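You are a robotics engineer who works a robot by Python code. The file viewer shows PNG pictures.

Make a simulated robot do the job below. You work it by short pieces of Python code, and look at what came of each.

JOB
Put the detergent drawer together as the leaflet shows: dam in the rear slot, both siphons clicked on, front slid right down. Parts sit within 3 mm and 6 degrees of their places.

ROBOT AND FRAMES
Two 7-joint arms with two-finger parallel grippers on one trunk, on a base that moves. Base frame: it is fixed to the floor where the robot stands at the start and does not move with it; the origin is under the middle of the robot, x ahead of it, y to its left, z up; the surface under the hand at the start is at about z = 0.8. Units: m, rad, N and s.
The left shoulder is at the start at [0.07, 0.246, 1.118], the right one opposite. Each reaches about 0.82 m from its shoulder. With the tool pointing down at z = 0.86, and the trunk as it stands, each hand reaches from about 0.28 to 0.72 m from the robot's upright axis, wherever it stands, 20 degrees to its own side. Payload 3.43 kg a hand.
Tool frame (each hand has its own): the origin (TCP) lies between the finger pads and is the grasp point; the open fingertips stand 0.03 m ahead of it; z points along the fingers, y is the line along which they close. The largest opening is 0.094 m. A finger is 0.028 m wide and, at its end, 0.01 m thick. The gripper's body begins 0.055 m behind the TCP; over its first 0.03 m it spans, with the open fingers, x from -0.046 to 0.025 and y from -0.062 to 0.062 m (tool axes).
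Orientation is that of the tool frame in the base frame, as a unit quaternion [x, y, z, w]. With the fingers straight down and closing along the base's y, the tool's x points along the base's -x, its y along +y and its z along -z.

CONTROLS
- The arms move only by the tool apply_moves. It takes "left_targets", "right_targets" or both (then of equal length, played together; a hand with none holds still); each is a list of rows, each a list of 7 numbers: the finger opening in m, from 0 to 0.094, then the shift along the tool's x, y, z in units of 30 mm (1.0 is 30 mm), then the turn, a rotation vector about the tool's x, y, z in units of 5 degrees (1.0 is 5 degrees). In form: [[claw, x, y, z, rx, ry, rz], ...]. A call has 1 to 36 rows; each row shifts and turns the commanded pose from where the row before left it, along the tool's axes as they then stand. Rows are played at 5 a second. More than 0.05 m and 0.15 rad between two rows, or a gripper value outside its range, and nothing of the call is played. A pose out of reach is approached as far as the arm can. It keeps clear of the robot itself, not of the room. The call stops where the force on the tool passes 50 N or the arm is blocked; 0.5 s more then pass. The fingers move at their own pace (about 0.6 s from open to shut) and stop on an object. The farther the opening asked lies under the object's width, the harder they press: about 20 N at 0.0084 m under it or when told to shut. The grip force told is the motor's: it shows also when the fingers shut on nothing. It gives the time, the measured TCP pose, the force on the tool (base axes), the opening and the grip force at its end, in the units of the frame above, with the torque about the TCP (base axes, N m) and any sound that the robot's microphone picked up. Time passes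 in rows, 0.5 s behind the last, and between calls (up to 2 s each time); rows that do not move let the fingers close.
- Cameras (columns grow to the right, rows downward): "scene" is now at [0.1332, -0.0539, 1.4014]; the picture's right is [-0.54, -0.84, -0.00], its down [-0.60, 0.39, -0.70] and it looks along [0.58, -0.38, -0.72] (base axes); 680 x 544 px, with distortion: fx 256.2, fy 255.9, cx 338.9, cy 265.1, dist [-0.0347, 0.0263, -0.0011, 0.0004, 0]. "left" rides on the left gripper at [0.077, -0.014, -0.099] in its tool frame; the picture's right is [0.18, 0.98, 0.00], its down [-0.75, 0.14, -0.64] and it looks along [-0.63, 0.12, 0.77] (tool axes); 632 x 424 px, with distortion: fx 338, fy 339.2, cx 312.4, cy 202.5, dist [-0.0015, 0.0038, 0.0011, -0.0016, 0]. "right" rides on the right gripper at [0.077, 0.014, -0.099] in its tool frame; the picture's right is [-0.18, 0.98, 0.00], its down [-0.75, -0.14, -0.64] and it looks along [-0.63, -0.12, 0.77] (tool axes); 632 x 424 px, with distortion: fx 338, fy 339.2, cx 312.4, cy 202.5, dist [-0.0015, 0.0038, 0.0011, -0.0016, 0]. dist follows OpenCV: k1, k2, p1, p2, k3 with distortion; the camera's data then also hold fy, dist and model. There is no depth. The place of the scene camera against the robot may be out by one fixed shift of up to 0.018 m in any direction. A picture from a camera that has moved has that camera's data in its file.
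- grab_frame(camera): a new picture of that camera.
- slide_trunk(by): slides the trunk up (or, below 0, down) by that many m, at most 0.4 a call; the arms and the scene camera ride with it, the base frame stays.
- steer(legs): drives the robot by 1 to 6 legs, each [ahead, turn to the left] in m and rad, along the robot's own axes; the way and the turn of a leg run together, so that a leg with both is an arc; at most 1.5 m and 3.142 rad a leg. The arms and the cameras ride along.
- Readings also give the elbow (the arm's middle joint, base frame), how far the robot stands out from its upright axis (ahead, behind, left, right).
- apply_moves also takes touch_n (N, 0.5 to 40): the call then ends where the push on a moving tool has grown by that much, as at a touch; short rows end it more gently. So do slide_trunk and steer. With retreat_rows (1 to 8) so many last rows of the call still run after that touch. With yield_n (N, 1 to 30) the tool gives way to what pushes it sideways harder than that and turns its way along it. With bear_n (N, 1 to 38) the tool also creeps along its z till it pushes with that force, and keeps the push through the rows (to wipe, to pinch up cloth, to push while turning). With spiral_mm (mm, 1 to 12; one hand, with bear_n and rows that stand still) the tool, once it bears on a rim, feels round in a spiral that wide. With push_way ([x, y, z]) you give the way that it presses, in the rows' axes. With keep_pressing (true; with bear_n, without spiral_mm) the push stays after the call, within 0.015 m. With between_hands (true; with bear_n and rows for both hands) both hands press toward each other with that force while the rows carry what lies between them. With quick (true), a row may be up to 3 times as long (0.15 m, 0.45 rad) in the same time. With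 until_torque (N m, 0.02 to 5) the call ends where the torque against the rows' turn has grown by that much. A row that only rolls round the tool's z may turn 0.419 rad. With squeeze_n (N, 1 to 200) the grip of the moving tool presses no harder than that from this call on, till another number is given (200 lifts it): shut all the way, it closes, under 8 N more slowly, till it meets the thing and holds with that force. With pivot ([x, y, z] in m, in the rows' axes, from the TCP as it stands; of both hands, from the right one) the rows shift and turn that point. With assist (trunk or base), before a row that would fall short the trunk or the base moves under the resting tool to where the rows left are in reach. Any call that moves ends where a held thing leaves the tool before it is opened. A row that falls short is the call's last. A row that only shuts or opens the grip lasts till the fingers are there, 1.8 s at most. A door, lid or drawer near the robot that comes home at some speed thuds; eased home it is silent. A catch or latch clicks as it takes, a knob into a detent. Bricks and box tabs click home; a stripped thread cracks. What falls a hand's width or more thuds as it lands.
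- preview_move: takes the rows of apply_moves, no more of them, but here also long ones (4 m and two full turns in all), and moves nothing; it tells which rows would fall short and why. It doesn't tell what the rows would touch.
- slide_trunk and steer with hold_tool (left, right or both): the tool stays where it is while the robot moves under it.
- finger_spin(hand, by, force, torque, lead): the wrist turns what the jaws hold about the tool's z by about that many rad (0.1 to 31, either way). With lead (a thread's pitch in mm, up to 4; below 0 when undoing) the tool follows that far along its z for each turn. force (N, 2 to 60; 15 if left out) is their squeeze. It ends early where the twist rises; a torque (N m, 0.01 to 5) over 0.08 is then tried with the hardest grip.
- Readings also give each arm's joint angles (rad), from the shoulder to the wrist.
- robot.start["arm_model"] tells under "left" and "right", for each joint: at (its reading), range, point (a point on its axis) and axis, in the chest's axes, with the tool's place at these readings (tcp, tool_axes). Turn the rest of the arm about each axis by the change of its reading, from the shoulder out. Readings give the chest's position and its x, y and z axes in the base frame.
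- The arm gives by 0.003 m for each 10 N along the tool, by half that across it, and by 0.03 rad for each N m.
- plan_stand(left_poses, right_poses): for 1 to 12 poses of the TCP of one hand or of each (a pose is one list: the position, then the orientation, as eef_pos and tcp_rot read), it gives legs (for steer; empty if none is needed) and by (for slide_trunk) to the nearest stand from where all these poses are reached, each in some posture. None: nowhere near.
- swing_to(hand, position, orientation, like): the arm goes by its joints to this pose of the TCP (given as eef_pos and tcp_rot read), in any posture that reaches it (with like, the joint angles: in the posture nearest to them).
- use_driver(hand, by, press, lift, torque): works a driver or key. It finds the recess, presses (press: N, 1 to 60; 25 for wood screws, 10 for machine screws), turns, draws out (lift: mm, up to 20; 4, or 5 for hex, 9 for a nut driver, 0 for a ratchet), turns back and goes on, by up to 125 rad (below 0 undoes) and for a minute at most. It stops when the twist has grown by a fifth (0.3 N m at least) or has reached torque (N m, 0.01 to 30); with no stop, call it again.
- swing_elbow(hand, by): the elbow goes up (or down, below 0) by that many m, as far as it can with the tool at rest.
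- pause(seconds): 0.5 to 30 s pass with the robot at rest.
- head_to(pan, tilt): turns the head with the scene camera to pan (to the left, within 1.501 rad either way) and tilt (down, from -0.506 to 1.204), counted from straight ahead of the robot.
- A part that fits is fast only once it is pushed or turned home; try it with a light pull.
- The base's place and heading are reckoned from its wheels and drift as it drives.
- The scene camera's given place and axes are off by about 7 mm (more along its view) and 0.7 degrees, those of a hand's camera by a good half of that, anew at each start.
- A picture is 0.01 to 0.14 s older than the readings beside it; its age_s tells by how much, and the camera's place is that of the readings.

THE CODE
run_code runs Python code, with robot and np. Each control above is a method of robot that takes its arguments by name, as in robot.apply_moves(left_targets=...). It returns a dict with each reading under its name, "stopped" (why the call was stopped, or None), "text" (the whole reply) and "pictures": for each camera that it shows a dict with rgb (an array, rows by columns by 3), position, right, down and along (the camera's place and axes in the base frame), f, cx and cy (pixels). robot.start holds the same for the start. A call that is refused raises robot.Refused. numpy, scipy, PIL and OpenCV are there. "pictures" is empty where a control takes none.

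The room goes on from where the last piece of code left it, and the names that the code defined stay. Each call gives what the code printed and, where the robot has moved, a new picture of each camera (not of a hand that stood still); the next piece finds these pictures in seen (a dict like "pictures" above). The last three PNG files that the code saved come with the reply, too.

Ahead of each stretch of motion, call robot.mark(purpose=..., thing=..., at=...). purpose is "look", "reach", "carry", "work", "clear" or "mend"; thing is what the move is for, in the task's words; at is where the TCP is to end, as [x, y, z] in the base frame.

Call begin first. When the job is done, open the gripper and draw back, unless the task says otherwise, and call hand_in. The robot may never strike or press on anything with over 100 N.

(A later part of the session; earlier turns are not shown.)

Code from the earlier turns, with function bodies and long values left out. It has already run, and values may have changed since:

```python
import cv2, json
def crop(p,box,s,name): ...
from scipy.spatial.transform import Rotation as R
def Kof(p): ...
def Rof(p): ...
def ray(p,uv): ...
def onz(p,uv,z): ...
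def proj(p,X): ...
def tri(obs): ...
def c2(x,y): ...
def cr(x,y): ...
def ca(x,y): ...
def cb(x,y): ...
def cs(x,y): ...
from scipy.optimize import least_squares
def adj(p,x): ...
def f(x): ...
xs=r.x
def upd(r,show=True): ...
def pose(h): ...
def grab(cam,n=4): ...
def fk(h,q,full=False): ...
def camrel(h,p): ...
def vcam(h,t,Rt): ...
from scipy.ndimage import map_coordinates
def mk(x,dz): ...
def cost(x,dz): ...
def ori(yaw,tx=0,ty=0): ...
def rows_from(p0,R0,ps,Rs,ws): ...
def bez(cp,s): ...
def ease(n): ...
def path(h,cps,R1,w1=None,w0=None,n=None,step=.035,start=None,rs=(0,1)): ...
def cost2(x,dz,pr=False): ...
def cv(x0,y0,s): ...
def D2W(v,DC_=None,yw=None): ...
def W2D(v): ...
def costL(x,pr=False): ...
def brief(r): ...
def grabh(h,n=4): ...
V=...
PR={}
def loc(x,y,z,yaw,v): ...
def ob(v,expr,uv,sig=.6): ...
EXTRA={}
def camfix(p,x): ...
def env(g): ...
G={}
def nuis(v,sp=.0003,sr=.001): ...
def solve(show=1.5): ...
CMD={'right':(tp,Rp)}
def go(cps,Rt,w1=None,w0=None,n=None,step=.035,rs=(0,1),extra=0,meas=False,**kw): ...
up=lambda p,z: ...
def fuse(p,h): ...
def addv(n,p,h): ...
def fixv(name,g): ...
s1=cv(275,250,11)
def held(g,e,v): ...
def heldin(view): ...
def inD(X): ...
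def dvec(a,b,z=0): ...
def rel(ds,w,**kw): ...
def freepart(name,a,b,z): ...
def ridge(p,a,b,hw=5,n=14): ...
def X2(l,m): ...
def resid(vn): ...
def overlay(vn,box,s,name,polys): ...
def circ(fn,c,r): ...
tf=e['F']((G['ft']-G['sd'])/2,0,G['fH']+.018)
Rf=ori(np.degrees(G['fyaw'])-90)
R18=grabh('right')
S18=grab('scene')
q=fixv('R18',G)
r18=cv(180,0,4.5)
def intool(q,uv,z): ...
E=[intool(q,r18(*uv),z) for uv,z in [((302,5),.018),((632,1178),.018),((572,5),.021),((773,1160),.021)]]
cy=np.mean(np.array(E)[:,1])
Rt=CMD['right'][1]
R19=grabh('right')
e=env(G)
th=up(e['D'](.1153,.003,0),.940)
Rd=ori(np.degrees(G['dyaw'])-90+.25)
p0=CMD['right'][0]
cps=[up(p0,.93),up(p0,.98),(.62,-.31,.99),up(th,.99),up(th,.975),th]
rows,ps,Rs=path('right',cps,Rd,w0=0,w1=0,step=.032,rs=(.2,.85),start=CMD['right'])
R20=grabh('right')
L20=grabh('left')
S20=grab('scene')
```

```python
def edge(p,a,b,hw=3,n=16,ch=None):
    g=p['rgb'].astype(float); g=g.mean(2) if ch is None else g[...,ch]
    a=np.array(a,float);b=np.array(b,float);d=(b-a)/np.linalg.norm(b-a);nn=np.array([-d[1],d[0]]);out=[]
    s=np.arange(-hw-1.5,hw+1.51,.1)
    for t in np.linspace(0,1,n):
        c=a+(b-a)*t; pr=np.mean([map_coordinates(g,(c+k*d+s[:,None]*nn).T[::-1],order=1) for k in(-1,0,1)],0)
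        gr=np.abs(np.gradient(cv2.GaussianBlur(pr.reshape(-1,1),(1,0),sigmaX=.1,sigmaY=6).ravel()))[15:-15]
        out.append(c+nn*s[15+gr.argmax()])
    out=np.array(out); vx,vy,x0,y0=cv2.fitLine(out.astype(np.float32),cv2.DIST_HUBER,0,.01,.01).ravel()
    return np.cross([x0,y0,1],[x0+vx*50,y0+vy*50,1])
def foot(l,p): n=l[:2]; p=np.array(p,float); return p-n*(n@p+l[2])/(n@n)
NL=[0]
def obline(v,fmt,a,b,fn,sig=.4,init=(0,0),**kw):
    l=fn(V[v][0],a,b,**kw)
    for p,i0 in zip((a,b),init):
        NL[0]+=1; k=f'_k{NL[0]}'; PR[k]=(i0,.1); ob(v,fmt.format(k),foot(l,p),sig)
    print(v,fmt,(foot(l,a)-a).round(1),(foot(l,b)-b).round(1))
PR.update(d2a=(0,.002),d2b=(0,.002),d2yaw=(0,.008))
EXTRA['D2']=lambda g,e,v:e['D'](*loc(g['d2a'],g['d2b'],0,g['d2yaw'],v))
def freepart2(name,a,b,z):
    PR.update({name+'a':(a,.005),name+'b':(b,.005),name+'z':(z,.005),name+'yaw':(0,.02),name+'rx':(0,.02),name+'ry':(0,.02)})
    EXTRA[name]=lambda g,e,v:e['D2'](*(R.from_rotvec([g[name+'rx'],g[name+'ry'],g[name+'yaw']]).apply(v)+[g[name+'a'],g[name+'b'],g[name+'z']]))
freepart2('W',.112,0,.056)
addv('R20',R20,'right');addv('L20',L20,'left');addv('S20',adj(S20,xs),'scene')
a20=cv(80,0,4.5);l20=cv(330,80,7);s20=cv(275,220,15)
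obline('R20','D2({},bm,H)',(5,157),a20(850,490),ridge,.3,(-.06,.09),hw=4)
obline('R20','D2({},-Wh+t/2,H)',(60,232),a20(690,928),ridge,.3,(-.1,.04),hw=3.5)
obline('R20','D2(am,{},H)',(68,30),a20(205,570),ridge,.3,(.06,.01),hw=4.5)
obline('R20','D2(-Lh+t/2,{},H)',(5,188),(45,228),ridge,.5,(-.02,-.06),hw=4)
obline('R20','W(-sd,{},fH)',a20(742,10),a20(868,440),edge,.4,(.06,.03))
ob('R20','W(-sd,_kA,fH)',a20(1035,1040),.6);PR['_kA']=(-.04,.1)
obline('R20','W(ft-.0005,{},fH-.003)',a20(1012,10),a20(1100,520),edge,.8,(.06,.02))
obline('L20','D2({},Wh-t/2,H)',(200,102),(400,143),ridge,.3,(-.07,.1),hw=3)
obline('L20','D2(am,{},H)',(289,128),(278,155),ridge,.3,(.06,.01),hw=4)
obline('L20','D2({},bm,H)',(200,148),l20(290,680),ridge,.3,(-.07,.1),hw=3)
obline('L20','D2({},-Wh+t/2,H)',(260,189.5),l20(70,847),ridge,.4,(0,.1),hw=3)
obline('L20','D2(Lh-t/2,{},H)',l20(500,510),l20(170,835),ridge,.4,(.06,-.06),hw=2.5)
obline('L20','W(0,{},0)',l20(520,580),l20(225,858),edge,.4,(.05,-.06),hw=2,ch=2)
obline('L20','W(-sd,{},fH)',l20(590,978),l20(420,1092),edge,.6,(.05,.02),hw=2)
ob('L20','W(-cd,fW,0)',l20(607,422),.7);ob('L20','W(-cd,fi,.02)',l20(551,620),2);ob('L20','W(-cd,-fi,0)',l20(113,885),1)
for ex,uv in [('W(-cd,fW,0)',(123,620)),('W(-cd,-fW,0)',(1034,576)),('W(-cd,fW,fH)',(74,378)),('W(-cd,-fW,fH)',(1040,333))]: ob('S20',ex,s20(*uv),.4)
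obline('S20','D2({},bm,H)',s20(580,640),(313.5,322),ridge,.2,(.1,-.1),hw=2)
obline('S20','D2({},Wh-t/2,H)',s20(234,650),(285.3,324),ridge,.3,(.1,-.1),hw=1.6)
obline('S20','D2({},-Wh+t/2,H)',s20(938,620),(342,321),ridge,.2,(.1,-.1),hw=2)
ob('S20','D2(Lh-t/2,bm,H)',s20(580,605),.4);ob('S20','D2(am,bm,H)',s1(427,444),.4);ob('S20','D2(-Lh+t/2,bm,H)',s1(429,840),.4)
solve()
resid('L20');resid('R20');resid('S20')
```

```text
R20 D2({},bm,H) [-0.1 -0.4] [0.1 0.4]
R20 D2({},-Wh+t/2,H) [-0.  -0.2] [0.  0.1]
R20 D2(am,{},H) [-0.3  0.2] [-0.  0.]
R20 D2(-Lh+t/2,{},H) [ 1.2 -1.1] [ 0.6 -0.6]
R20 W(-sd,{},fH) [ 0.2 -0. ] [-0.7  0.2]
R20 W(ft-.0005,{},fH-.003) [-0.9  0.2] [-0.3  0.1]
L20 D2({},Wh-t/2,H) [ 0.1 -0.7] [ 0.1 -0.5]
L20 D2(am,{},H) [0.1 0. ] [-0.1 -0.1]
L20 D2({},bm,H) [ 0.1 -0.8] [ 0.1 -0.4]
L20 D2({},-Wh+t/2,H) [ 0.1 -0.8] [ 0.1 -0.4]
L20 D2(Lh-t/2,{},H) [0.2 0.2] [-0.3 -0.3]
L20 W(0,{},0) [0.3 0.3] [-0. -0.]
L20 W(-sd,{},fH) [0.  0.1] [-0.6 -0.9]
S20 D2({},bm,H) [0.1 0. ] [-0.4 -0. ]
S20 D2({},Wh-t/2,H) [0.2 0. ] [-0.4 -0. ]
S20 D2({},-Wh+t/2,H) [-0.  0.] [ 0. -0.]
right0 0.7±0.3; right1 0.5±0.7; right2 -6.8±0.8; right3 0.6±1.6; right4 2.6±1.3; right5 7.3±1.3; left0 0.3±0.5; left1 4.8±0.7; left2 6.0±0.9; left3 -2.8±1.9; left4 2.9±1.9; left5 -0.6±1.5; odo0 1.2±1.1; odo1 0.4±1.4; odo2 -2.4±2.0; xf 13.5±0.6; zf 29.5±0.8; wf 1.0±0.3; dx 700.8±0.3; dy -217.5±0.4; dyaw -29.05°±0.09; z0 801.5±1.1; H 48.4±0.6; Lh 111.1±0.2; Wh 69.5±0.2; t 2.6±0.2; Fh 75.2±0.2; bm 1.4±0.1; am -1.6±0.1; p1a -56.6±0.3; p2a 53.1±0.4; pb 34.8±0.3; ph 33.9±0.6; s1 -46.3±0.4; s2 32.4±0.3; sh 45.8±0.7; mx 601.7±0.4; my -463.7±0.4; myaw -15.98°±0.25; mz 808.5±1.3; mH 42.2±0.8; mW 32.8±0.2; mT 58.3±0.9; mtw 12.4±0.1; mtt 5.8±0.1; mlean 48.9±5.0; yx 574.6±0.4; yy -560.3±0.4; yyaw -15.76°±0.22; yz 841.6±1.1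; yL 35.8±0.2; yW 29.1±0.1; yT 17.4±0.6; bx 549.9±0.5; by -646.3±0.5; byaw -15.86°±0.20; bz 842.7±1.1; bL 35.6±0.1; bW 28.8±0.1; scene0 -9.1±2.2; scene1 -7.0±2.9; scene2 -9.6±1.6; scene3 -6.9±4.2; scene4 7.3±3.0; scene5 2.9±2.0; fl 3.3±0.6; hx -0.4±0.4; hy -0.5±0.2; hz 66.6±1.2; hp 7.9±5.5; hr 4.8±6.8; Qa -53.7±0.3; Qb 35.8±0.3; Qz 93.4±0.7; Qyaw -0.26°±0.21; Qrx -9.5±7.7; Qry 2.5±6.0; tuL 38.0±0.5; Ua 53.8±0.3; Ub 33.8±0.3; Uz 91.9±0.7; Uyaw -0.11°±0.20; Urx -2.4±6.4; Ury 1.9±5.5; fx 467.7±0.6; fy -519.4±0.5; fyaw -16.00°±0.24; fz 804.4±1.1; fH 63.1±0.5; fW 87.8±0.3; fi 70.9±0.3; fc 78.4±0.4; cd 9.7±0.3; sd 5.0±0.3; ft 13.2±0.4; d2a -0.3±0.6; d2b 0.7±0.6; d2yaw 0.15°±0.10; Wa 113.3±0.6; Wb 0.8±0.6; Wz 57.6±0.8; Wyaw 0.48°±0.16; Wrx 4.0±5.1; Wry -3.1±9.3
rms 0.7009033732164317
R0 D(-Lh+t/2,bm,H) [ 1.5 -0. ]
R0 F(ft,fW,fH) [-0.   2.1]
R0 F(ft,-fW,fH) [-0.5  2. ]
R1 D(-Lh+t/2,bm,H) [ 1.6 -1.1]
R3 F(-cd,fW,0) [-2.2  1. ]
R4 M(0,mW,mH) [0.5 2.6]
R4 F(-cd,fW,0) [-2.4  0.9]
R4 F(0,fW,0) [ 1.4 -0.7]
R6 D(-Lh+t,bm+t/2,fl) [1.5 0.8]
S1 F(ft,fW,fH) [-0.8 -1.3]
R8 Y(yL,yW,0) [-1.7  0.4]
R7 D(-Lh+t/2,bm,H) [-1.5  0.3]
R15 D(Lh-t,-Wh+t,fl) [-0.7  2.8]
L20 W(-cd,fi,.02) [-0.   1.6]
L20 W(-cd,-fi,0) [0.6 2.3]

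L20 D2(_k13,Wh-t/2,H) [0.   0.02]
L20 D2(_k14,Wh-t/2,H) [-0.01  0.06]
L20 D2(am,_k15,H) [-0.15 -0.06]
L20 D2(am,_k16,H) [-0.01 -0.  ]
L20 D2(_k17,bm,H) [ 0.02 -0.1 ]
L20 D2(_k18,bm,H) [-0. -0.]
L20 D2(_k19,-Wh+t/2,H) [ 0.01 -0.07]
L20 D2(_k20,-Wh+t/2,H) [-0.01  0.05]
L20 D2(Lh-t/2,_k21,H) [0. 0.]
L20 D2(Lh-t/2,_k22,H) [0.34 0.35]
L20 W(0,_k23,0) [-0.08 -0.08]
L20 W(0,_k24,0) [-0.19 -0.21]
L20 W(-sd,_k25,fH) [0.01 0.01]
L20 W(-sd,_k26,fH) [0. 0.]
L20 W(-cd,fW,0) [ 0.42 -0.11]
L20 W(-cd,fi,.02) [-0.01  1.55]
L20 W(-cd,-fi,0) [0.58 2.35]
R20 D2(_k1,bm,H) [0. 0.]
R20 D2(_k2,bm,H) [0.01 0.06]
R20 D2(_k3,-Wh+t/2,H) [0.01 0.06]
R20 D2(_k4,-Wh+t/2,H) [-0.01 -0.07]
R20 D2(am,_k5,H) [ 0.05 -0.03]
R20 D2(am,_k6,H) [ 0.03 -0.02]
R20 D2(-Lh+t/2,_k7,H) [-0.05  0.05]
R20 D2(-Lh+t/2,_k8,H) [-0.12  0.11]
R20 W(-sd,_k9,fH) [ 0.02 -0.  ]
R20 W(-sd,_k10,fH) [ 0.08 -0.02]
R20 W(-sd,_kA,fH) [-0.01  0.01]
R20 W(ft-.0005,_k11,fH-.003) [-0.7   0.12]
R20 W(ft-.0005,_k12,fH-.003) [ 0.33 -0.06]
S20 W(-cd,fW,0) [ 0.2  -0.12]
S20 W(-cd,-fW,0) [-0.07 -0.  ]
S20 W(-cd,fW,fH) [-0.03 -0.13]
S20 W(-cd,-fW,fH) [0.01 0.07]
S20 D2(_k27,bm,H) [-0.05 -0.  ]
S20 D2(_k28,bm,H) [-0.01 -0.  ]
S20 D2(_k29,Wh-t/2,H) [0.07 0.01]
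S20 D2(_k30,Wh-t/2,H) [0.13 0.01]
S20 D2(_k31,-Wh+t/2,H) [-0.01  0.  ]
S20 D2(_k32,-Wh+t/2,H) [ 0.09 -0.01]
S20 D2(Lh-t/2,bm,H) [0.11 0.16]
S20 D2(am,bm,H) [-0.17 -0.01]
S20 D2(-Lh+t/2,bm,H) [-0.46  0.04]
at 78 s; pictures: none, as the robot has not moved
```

```python
p0,R0=CMD['right']
robot.mark(purpose='carry',thing='front',at=(p0+dvec(-.0011,-.0008,-.006)).tolist())
r=go([p0+dvec(-.0011,-.0008,-.006)],R.from_euler('z',-.48,degrees=True)*R0,w0=0,w1=0,n=3)
R21=grabh('right');L21=grabh('left');S21=grab('scene')
crop(L21,(330,80,470,250),7,'b.png');crop(S21,(275,220,355,290),15,'c.png')
# motion of the drawer in the hand camera -> true motion of the tool
def feats(p,ref):
    mid=ridge(p,ref[0],ref[1],hw=6);rg=ridge(p,ref[2],ref[3],hw=6);cw=ridge(p,ref[4],ref[5],hw=7);re=ridge(p,ref[6],ref[7],hw=6)
    return [mid,rg,cw,re]
e=env(G);g=G
segs=[((-.05,g['bm']),(.085,g['bm'])),((-.09,-g['Wh']+g['t']/2),(.035,-g['Wh']+g['t']/2)),((g['am'],.06),(g['am'],.01)),((-g['Lh']+g['t']/2,-.03),(-g['Lh']+g['t']/2,-.062))]
SP=np.array([e['D2'](*p,g['H']) for s in segs for p in s])
q20=fixv('R20',G);T20=q20['tcp'][0]
def moved(x):
    q=dict(q20);Rm=R.from_euler('z',x[3]);q['position']=T20+Rm.apply(q20['position']-T20)+dvec(*x[:3]);q['right'],q['down'],q['along']=(Rm.as_matrix()@Rof(q20)).T;return q
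def track(p,x0):
    ls=feats(p,proj(moved(x0),SP))
    def f(x):
        uv=proj(moved(x),SP); return [ (ls[i//2][:2]@uv[i]+ls[i//2][2])/np.linalg.norm(ls[i//2][:2]) for i in range(8)]
    s=least_squares(f,x0,x_scale=1e-3);return s.x[:3]*1e3,np.degrees(s.x[3]),s.fun.round(2)
print(track(R20,np.zeros(4)));print(track(R21,np.array([-.0011,-.0008,-.006,-.008])))
```

```text
stopped None | pos [ 0.8032 -0.2708  0.9334] yaw/tilt [-119.17    0.14    0.21] F [-0.6, -0.6, -0.7] T [0.01, 0.01, 0.02] w 0.0156 g 19.8
right_joint angles: [2.164, -0.183, -0.347, 1.161, 0.801, -1.285, 2.171]
right joints allow a turn about the tool's z of: [0.873, -5.934]
(array([0.2069, 0.1028, 0.2855]), np.float64(-0.007710981803425996), array([ 0.09,  0.02, -0.04, -0.12, -0.02, -0.05,  0.16, -0.06]))
(array([-0.9888, -0.3948, -5.7787]), np.float64(-0.48581507042244576), array([ 0.14,  0.01, -0.06, -0.16, -0.04, -0.05,  0.11,  0.03]))
at 79 s; pictures: scene, right, b.png, c.png
```

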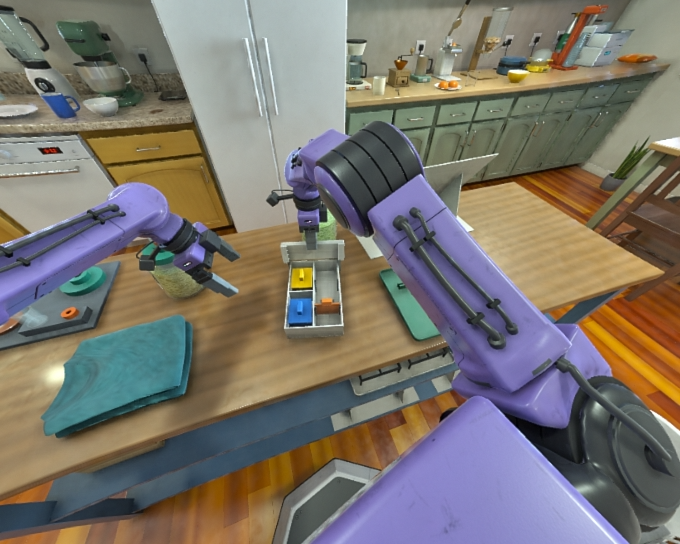

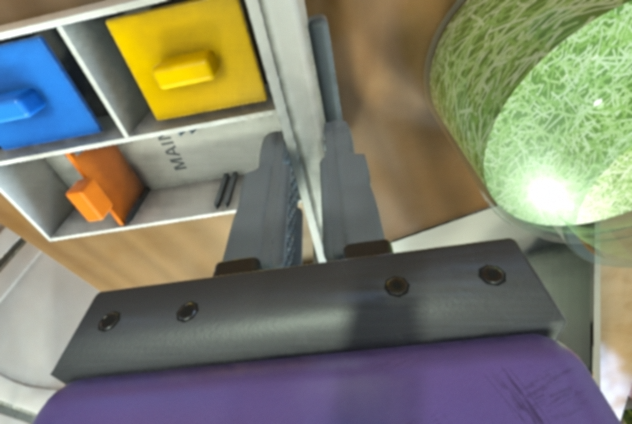

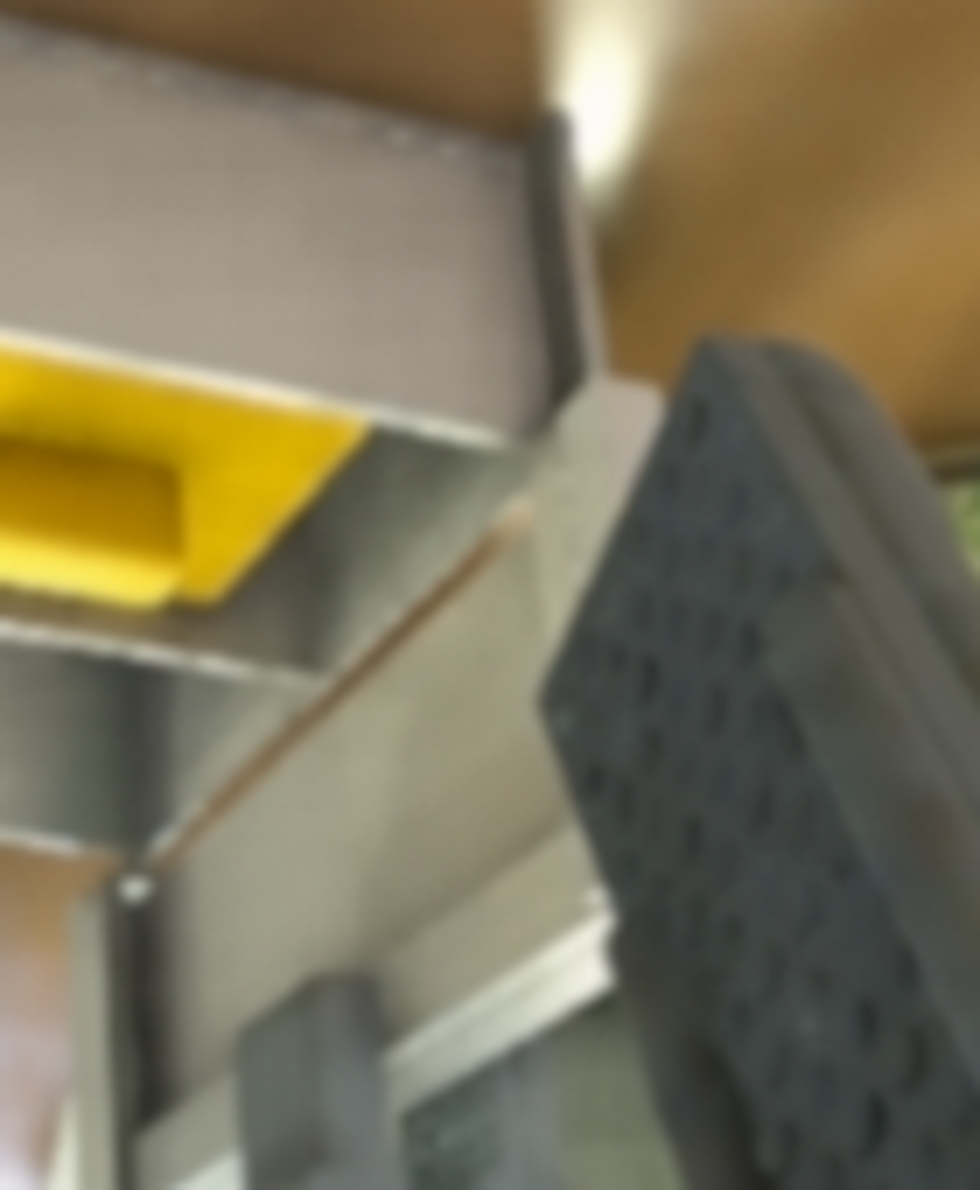

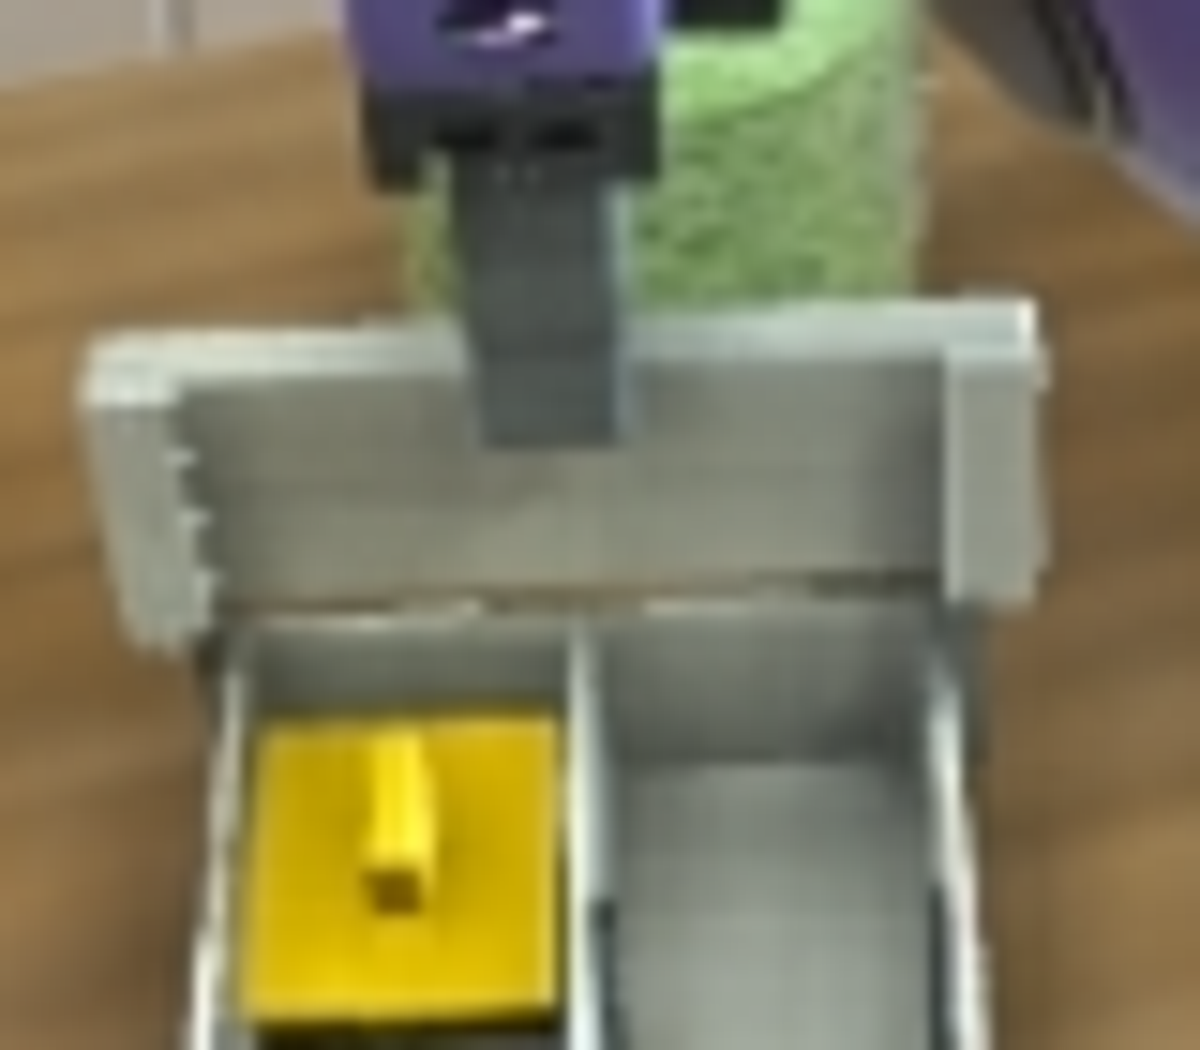

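```python
ds=[dvec(0,-.0002,-.0012)]+[dvec(0,0,-.0012)]*7+[dvec(0,0,-.002)]+[dvec(0,0,-.0035)]*9+[dvec(0,0,-.002)]+[dvec(0,0,-.0013)]*9
robot.mark(purpose='work',thing='front',at=[.803,-.271,.882])
r=rel(ds,0,touch_n=6)
R22=grabh('right');L22=grabh('left');S22=grab('scene')
crop(L22,(330,70,470,240),7,'b.png');crop(S22,(275,220,355,290),15,'c.png')
```

```text
stopped stopped in row 28 (right hand): the force on the tool changed by as much as was asked; the commanded pose now lies on the row's line, as far along as the tool got | pos [ 0.8025 -0.2716  0.882 ] yaw/tilt [-119.17    0.3     0.17] F [-0.5, -1.0, 0.8] T [0.07, -0.04, 0.0] w 0.0156 g 20.1
right_joint angles: [2.068, -0.175, -0.34, 1.152, 0.785, -1.176, 2.124]
right joints allow a turn about the tool's z of: [0.873, -5.934]
stopped in row 28 (right hand): the force on the tool changed by as much as was asked; the commanded pose now lies on the row's line, as far along as the tool got
at 86 s; pictures: scene, right, b.png, c.png
```

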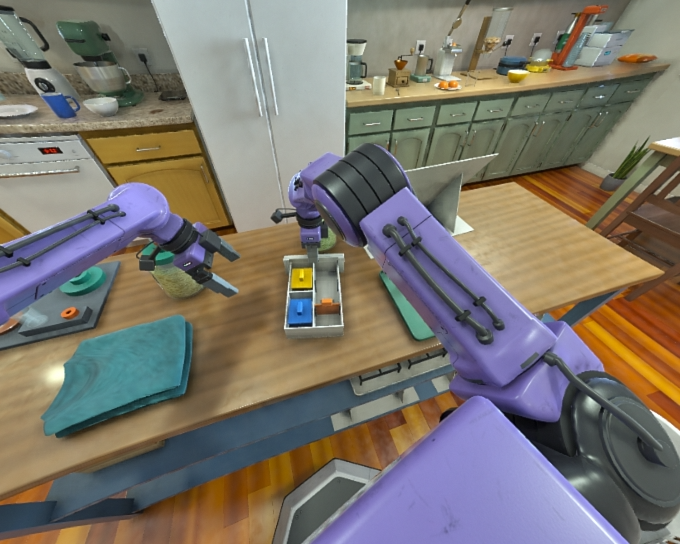

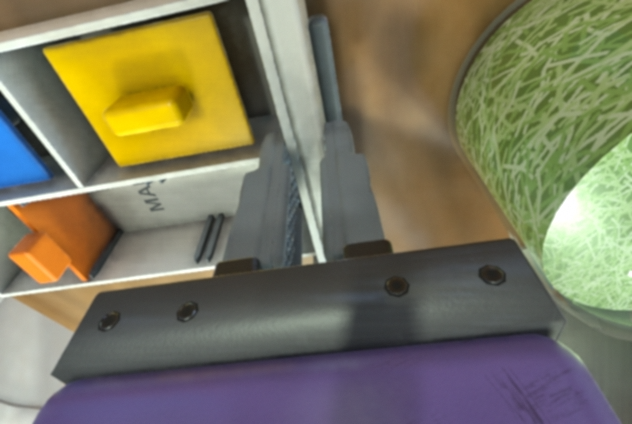

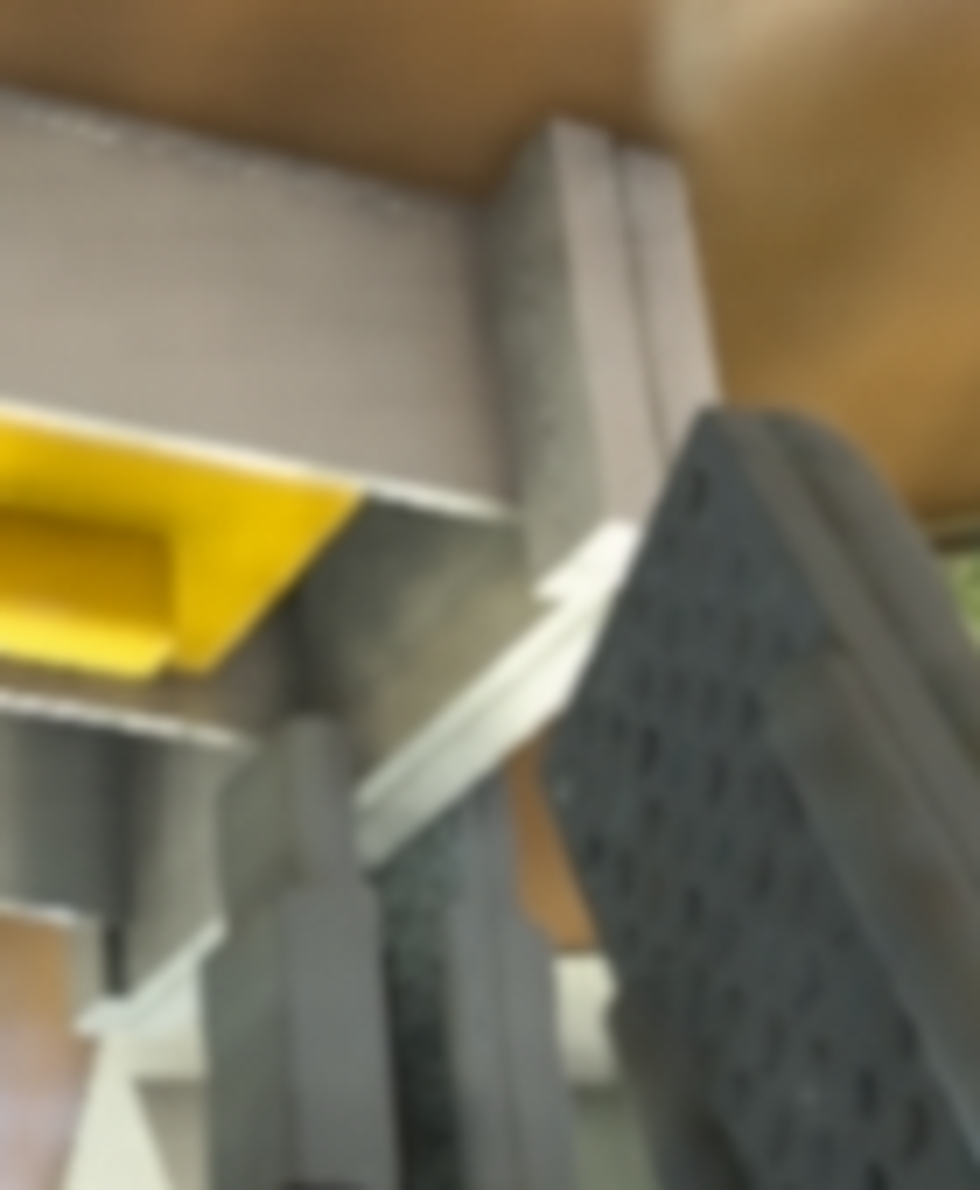

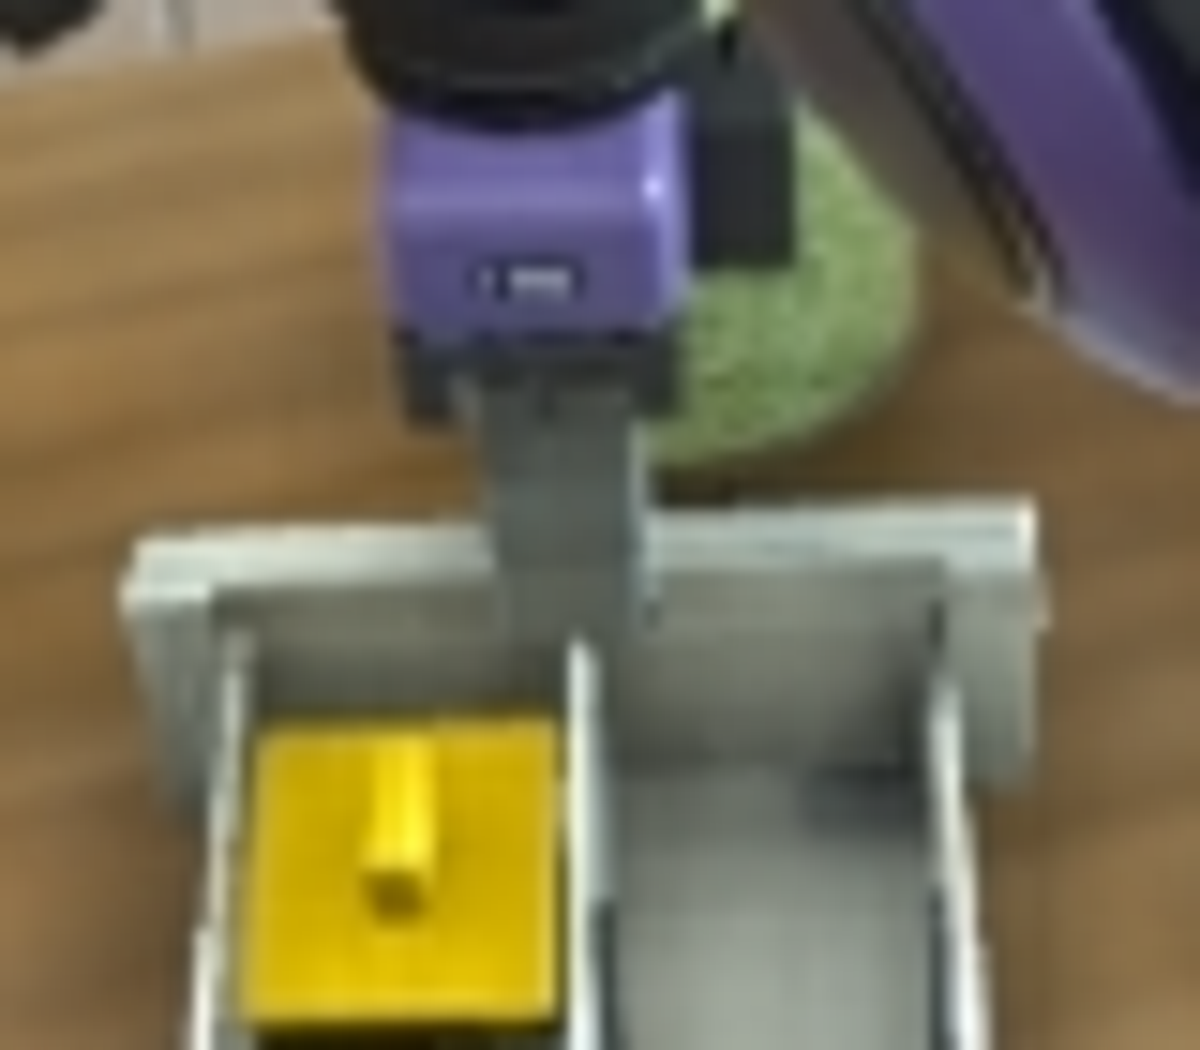

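```python
def quickfit(views,obs,params):
    names=list(params);x0=np.array([params[n][0] for n in names]);sg=np.array([params[n][1] for n in names]);e0=env(G)
    def f(z,raw=False):
        g=dict(zip(names,x0+z*sg));e=dict(e0);e.update(g)
        e['DD']=lambda *v:e0['D2'](*loc(g['da'],g['db'],0,g['dyw'],v))
        for n in [k[:-2] for k in g if k.endswith('_a')]:
            e[n]=(lambda n:lambda *v:e['DD'](*(R.from_rotvec([g[n+'_rx'],g[n+'_ry'],g[n+'_rz']]).apply(v)+[g[n+'_a'],g[n+'_b'],g[n+'_z']])))(n)
        out=[]
        for v,ex,m,s in obs:
            uv=proj(views[v],eval(ex,e))
            if len(m)==3: out+=list((uv@m[:2]+m[2])/np.linalg.norm(m[:2])/s)
            else: out+=list((uv[0]-m)/s)
        return np.r_[out,z]
    s=least_squares(f,np.zeros(len(names)),loss='soft_l1',f_scale=2)
    print({n:round(float(np.degrees(v) if '_r' in n or 'yw' in n else v*1e3),2) for n,v in zip(names,x0+s.x*sg)});print(s.fun[:-len(names)].round(1))
def part(n,a,b,z): return {n+'_a':(a,.005),n+'_b':(b,.005),n+'_z':(z,.005),n+'_rx':(0,.04),n+'_ry':(0,.04),n+'_rz':(0,.04)}
l22=cv(330,70,7)
def drawer_obs(Lp,Sp):
    return [('L','[DD(-.07,Wh-t/2,H),DD(.09,Wh-t/2,H)]',ridge(Lp,(200,101.5),(395,141.5),hw=2),.4),('L','[DD(am,.06,H),DD(am,.01,H)]',ridge(Lp,(288,128),(277,155),hw=4),.3),('L','[DD(0,bm,H),DD(.08,bm,H)]',ridge(Lp,(280,161),(355,174),hw=2.5),.3),
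     ('S','[DD(.09,bm,H),DD(-.1,bm,H)]',ridge(Sp,s20(580,680),(313.5,322),hw=2),.2),('S','[DD(.09,-Wh+t/2,H),DD(-.1,-Wh+t/2,H)]',ridge(Sp,s20(945,700),(342,321),hw=2),.2)]
obs=drawer_obs(L22,S22)+[('L','FR(-cd,fW,0)',np.array(l22(554,115)),.6),('L','FR(0,fW,0)',np.array(l22(612,130)),.8),('L','FR(-cd,fW,fH)',np.array(l22(607,520)),.6),('L','FR(-cd,fi,fH)',np.array(l22(530,597)),.6),('L','FR(-cd,-fW,fH)',np.array(l22(72,1030)),.6),
 ('S','FR(-cd,fW,fH)',np.array(s20(120,608)),.4),('S','FR(-cd,-fW,fH)',np.array(s20(1040,567)),.4)]
VW={'L':fixv('L20',G),'S':fixv('S20',G)}
quickfit(VW,obs,dict(da=(0,.003),db=(0,.003),dyw=(0,.02),**part('FR',.112,0,0)))
```

```text
{'da': -1.11, 'db': -0.06, 'dyw': -0.09, 'FR_a': 112.46, 'FR_b': 0.92, 'FR_z': -0.65, 'FR_rx': 0.03, 'FR_ry': 0.22, 'FR_rz': 0.15}
[-0.2  0.3 -0.5  0.6 -0.5 -0.2  0.3 -0.6  0.  -0.8 -0.7  0.2  0.7  0.4
 -0.2  0.4  0.2 -0.9 -0.2 -0.2  0.4 -0.4 -0.9 -0.2]
at 86 s; pictures: none, as the robot has not moved
```

```python
robot.mark(purpose='work',thing='front',at=[.8025,-.2716,.881])
r=rel([[0,0,-.0012]]*5,0,touch_n=14)
R23=grabh('right');L23=grabh('left')
crop(L23,(330,70,470,240),7,'b.png')
```

```text
stopped None | pos [ 0.8024 -0.2716  0.882 ] yaw/tilt [-119.17    0.26    0.02] F [-0.4, -0.3, 9.3] T [0.07, 0.06, -0.02] w 0.0156 g 20.0
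right_joint angles: [2.063, -0.173, -0.34, 1.147, 0.784, -1.176, 2.126]
right joints allow a turn about the tool's z of: [0.873, -5.934]
at 87 s; pictures: scene, b.png
```

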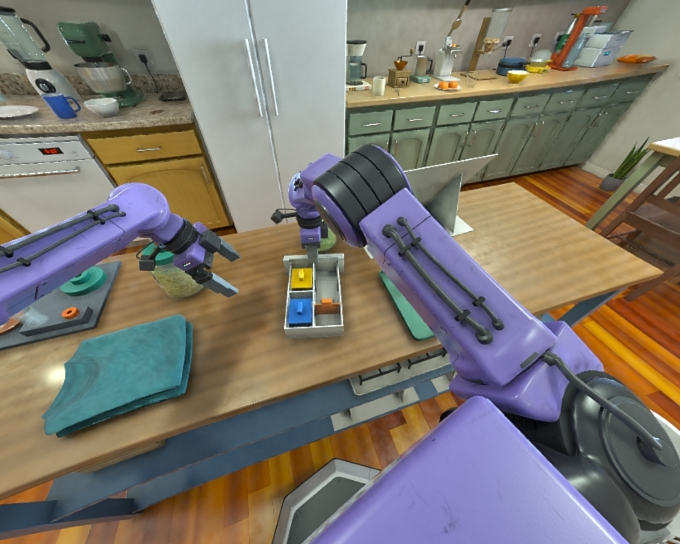

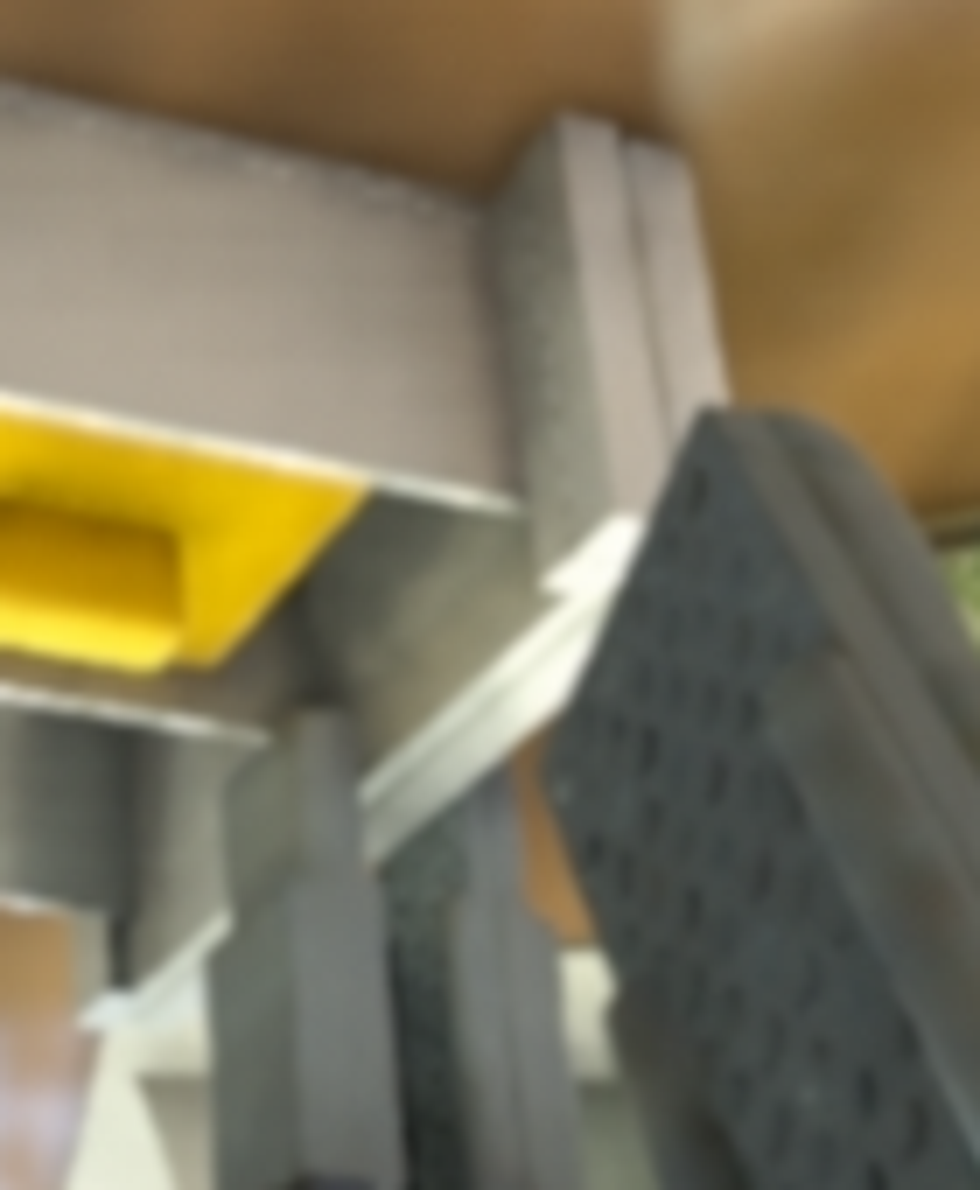

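```python
te=np.array([.60,-.37,1.04])
robot.mark(purpose='clear',thing='front',at=te.tolist())
r=rel([[0,0,.005],np.zeros(3),[0,0,.005],[0,0,.013],[0,0,.02]],[0]+[.032]*4)
p0,R0=CMD['right']
r=go([up(p0,1.0),(.70,-.30,1.04),te],R0,w0=.032,w1=.08,step=.035)
L24=grabh('left');S24=grab('scene',8)
crop(L24,(140,30,450,240),4.5,'b.png');crop(S24,(272,243,357,345),11,'c.png')
```

```text
stopped None | pos [ 0.8017 -0.2709  0.9188] yaw/tilt [-119.64    0.21   -0.14] F [-0.2, 0.4, 0.3] T [0.0, 0.02, 0.0] w 0.0312 g 0.1
right_joint angles: [2.143, -0.176, -0.337, 1.169, 0.785, -1.241, 2.161]
right joints allow a turn about the tool's z of: [0.873, -5.934]
stopped None | pos [ 0.5994 -0.3697  1.0398] yaw/tilt [-119.33    0.12   -0.2 ] F [-0.6, 0.0, 0.6] T [0.01, 0.01, -0.01] w 0.0795 g 0.0
right_joint angles: [2.864, -0.197, -0.487, 2.009, 0.682, -1.173, 1.77]
right joints allow a turn about the tool's z of: [0.698, -4.887]
at 92 s; pictures: scene, right, b.png, c.png
```

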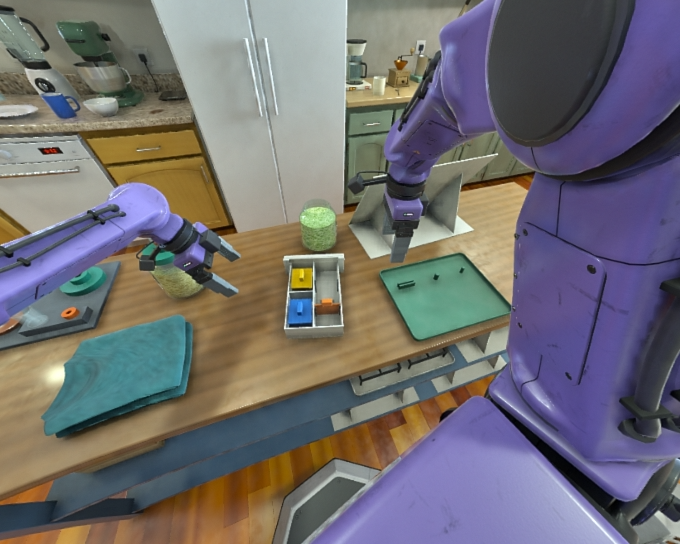

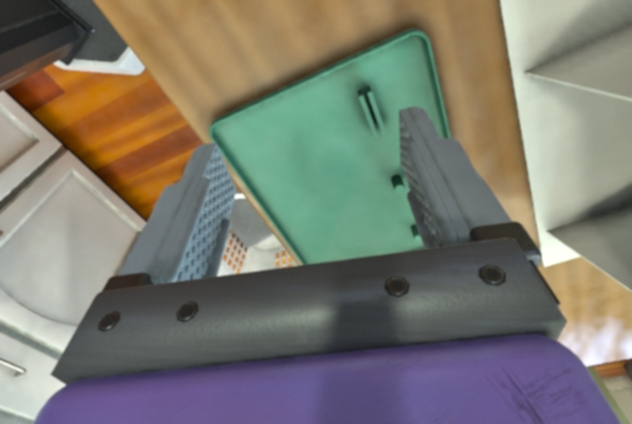

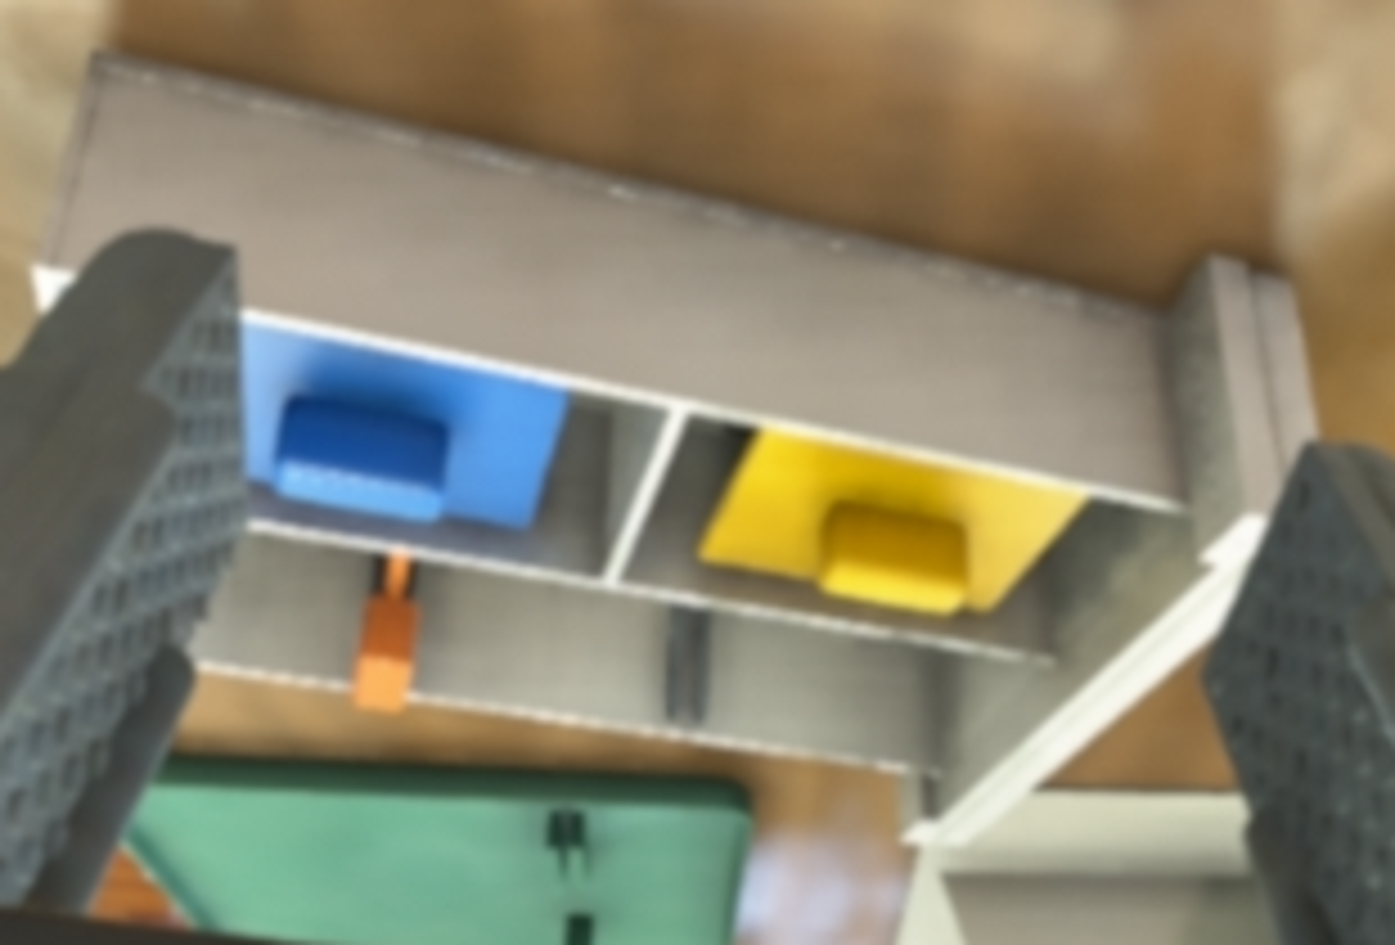

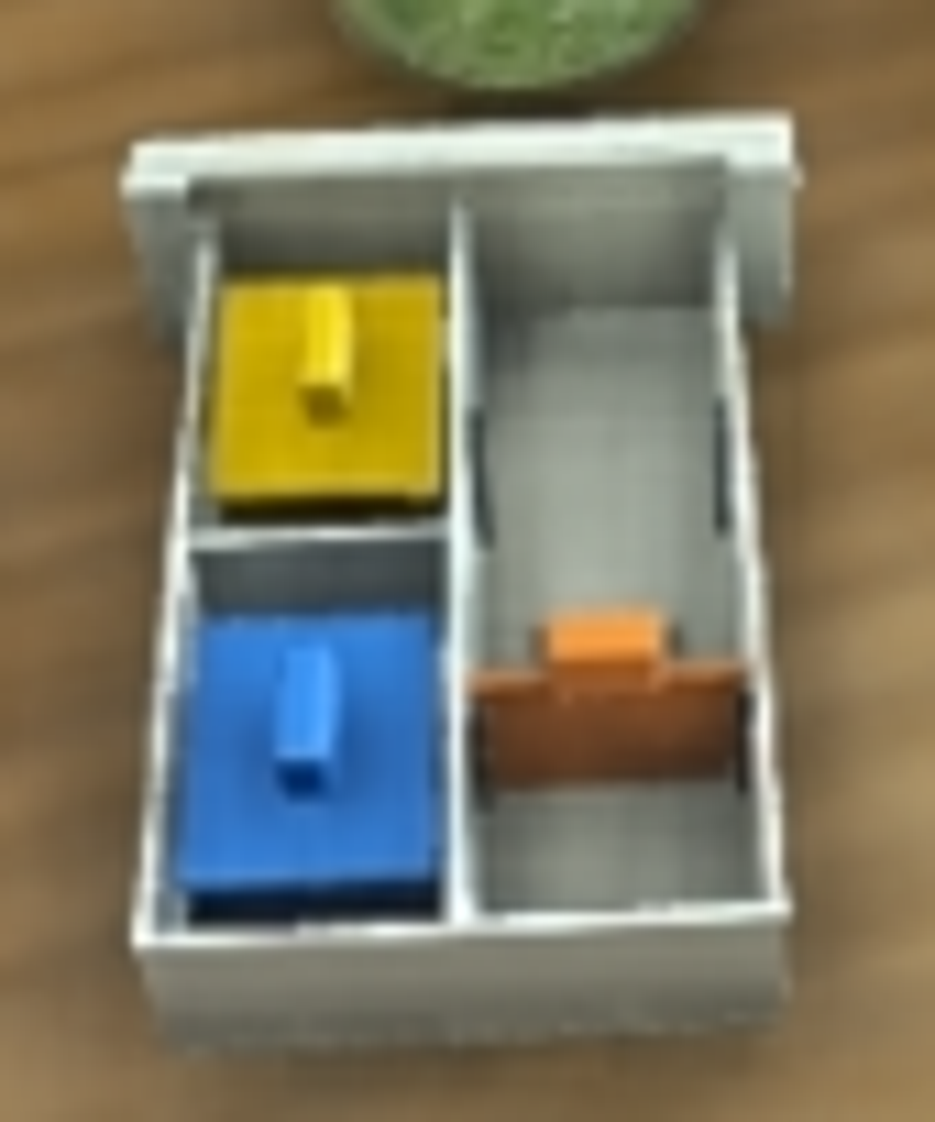

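```python
l24=cv(140,30,4.5);s24=cv(272,243,11);N=np.array
obs=drawer_obs(L24,S24)
for ex,uv in [('FR(-cd,fW,0)',(1210,254)),('FR(-cd,fW,fH)',(1245,514)),('FR(-cd,fi,fH)',(1196,561)),('FR(-cd,-fW,fH)',(902,841)),('YE(-yL,-yW,0)',(695,561)),('YE(yL,-yW,0)',(985,612)),('YE(0,0,yT)',(892,592)),('BU(bL,-bW,0)',(531,530)),('BU(0,0,yT)',(360,493)),('DM(0,0,mT)',(384,683))]: obs.append(('L',ex,N(l24(*uv)),.6))
for ex,uv in [('FR(-cd,fW,fH)',(121,193)),('FR(-cd,-fW,fH)',(797,162)),('YE(-yL,yW,0)',(208,498)),('YE(-yL,-yW,0)',(441,489)),('YE(yL,yW,0)',(223,281)),('YE(yL,-yW,0)',(441,272)),('BU(-bL,bW,0)',(175,888)),('BU(-bL,-bW,0)',(436,873)),('BU(bL,bW,0)',(197,619)),('BU(bL,-bW,0)',(438,610)),('DM(0,mW,mH)',(470,686)),('DM(0,-mW,mH)',(750,671)),('DM(0,0,mT)',(605,629))]: obs.append(('S',ex,N(s24(*uv)),.4))
quickfit(VW,obs,dict(da=(0,.003),db=(0,.003),dyw=(0,.02),**part('FR',.112,0,0),**part('YE',.053,.035,.041),**part('BU',-.0566,.035,.041),**part('DM',-.046,-.0335,.003)))
```

```text
{'da': -1.05, 'db': 0.16, 'dyw': -0.03, 'FR_a': 112.9, 'FR_b': 0.3, 'FR_z': -0.99, 'FR_rx': 0.0, 'FR_ry': 0.07, 'FR_rz': 0.15, 'YE_a': 52.53, 'YE_b': 35.01, 'YE_z': 40.95, 'YE_rx': 0.28, 'YE_ry': -0.1, 'YE_rz': 0.11, 'BU_a': -56.08, 'BU_b': 35.14, 'BU_z': 40.18, 'BU_rx': 0.15, 'BU_ry': -0.9, 'BU_rz': 0.0, 'DM_a': -47.53, 'DM_b': -33.97, 'DM_z': 4.55, 'DM_rx': -0.33, 'DM_ry': 1.23, 'DM_rz': -0.03}
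[-0.1  0.3 -0.4  0.5  0.1  0.1 -0.1 -0.6  0.1 -0.5 -0.   0.1 -0.2  0.1
  0.1 -0.3 -0.1 -0.  -0.1 -0.2  0.4  0.3 -0.5 -0.3 -0.4 -0.2 -0.3 -0.4
 -0.1 -0.2  0.7 -0.4 -1.  -0.1 -0.5 -0.5  0.2 -0.9 -0.1  0.4  0.5  0.3
  0.2 -0.9  0.2 -0.5 -0.2  0.   0.2 -0.5 -0.6 -0.7  0.2 -0.7  0.4  1. ]
at 92 s; pictures: none, as the robot has not moved
```

Request:
hand_in()

```text
Handed in.
```

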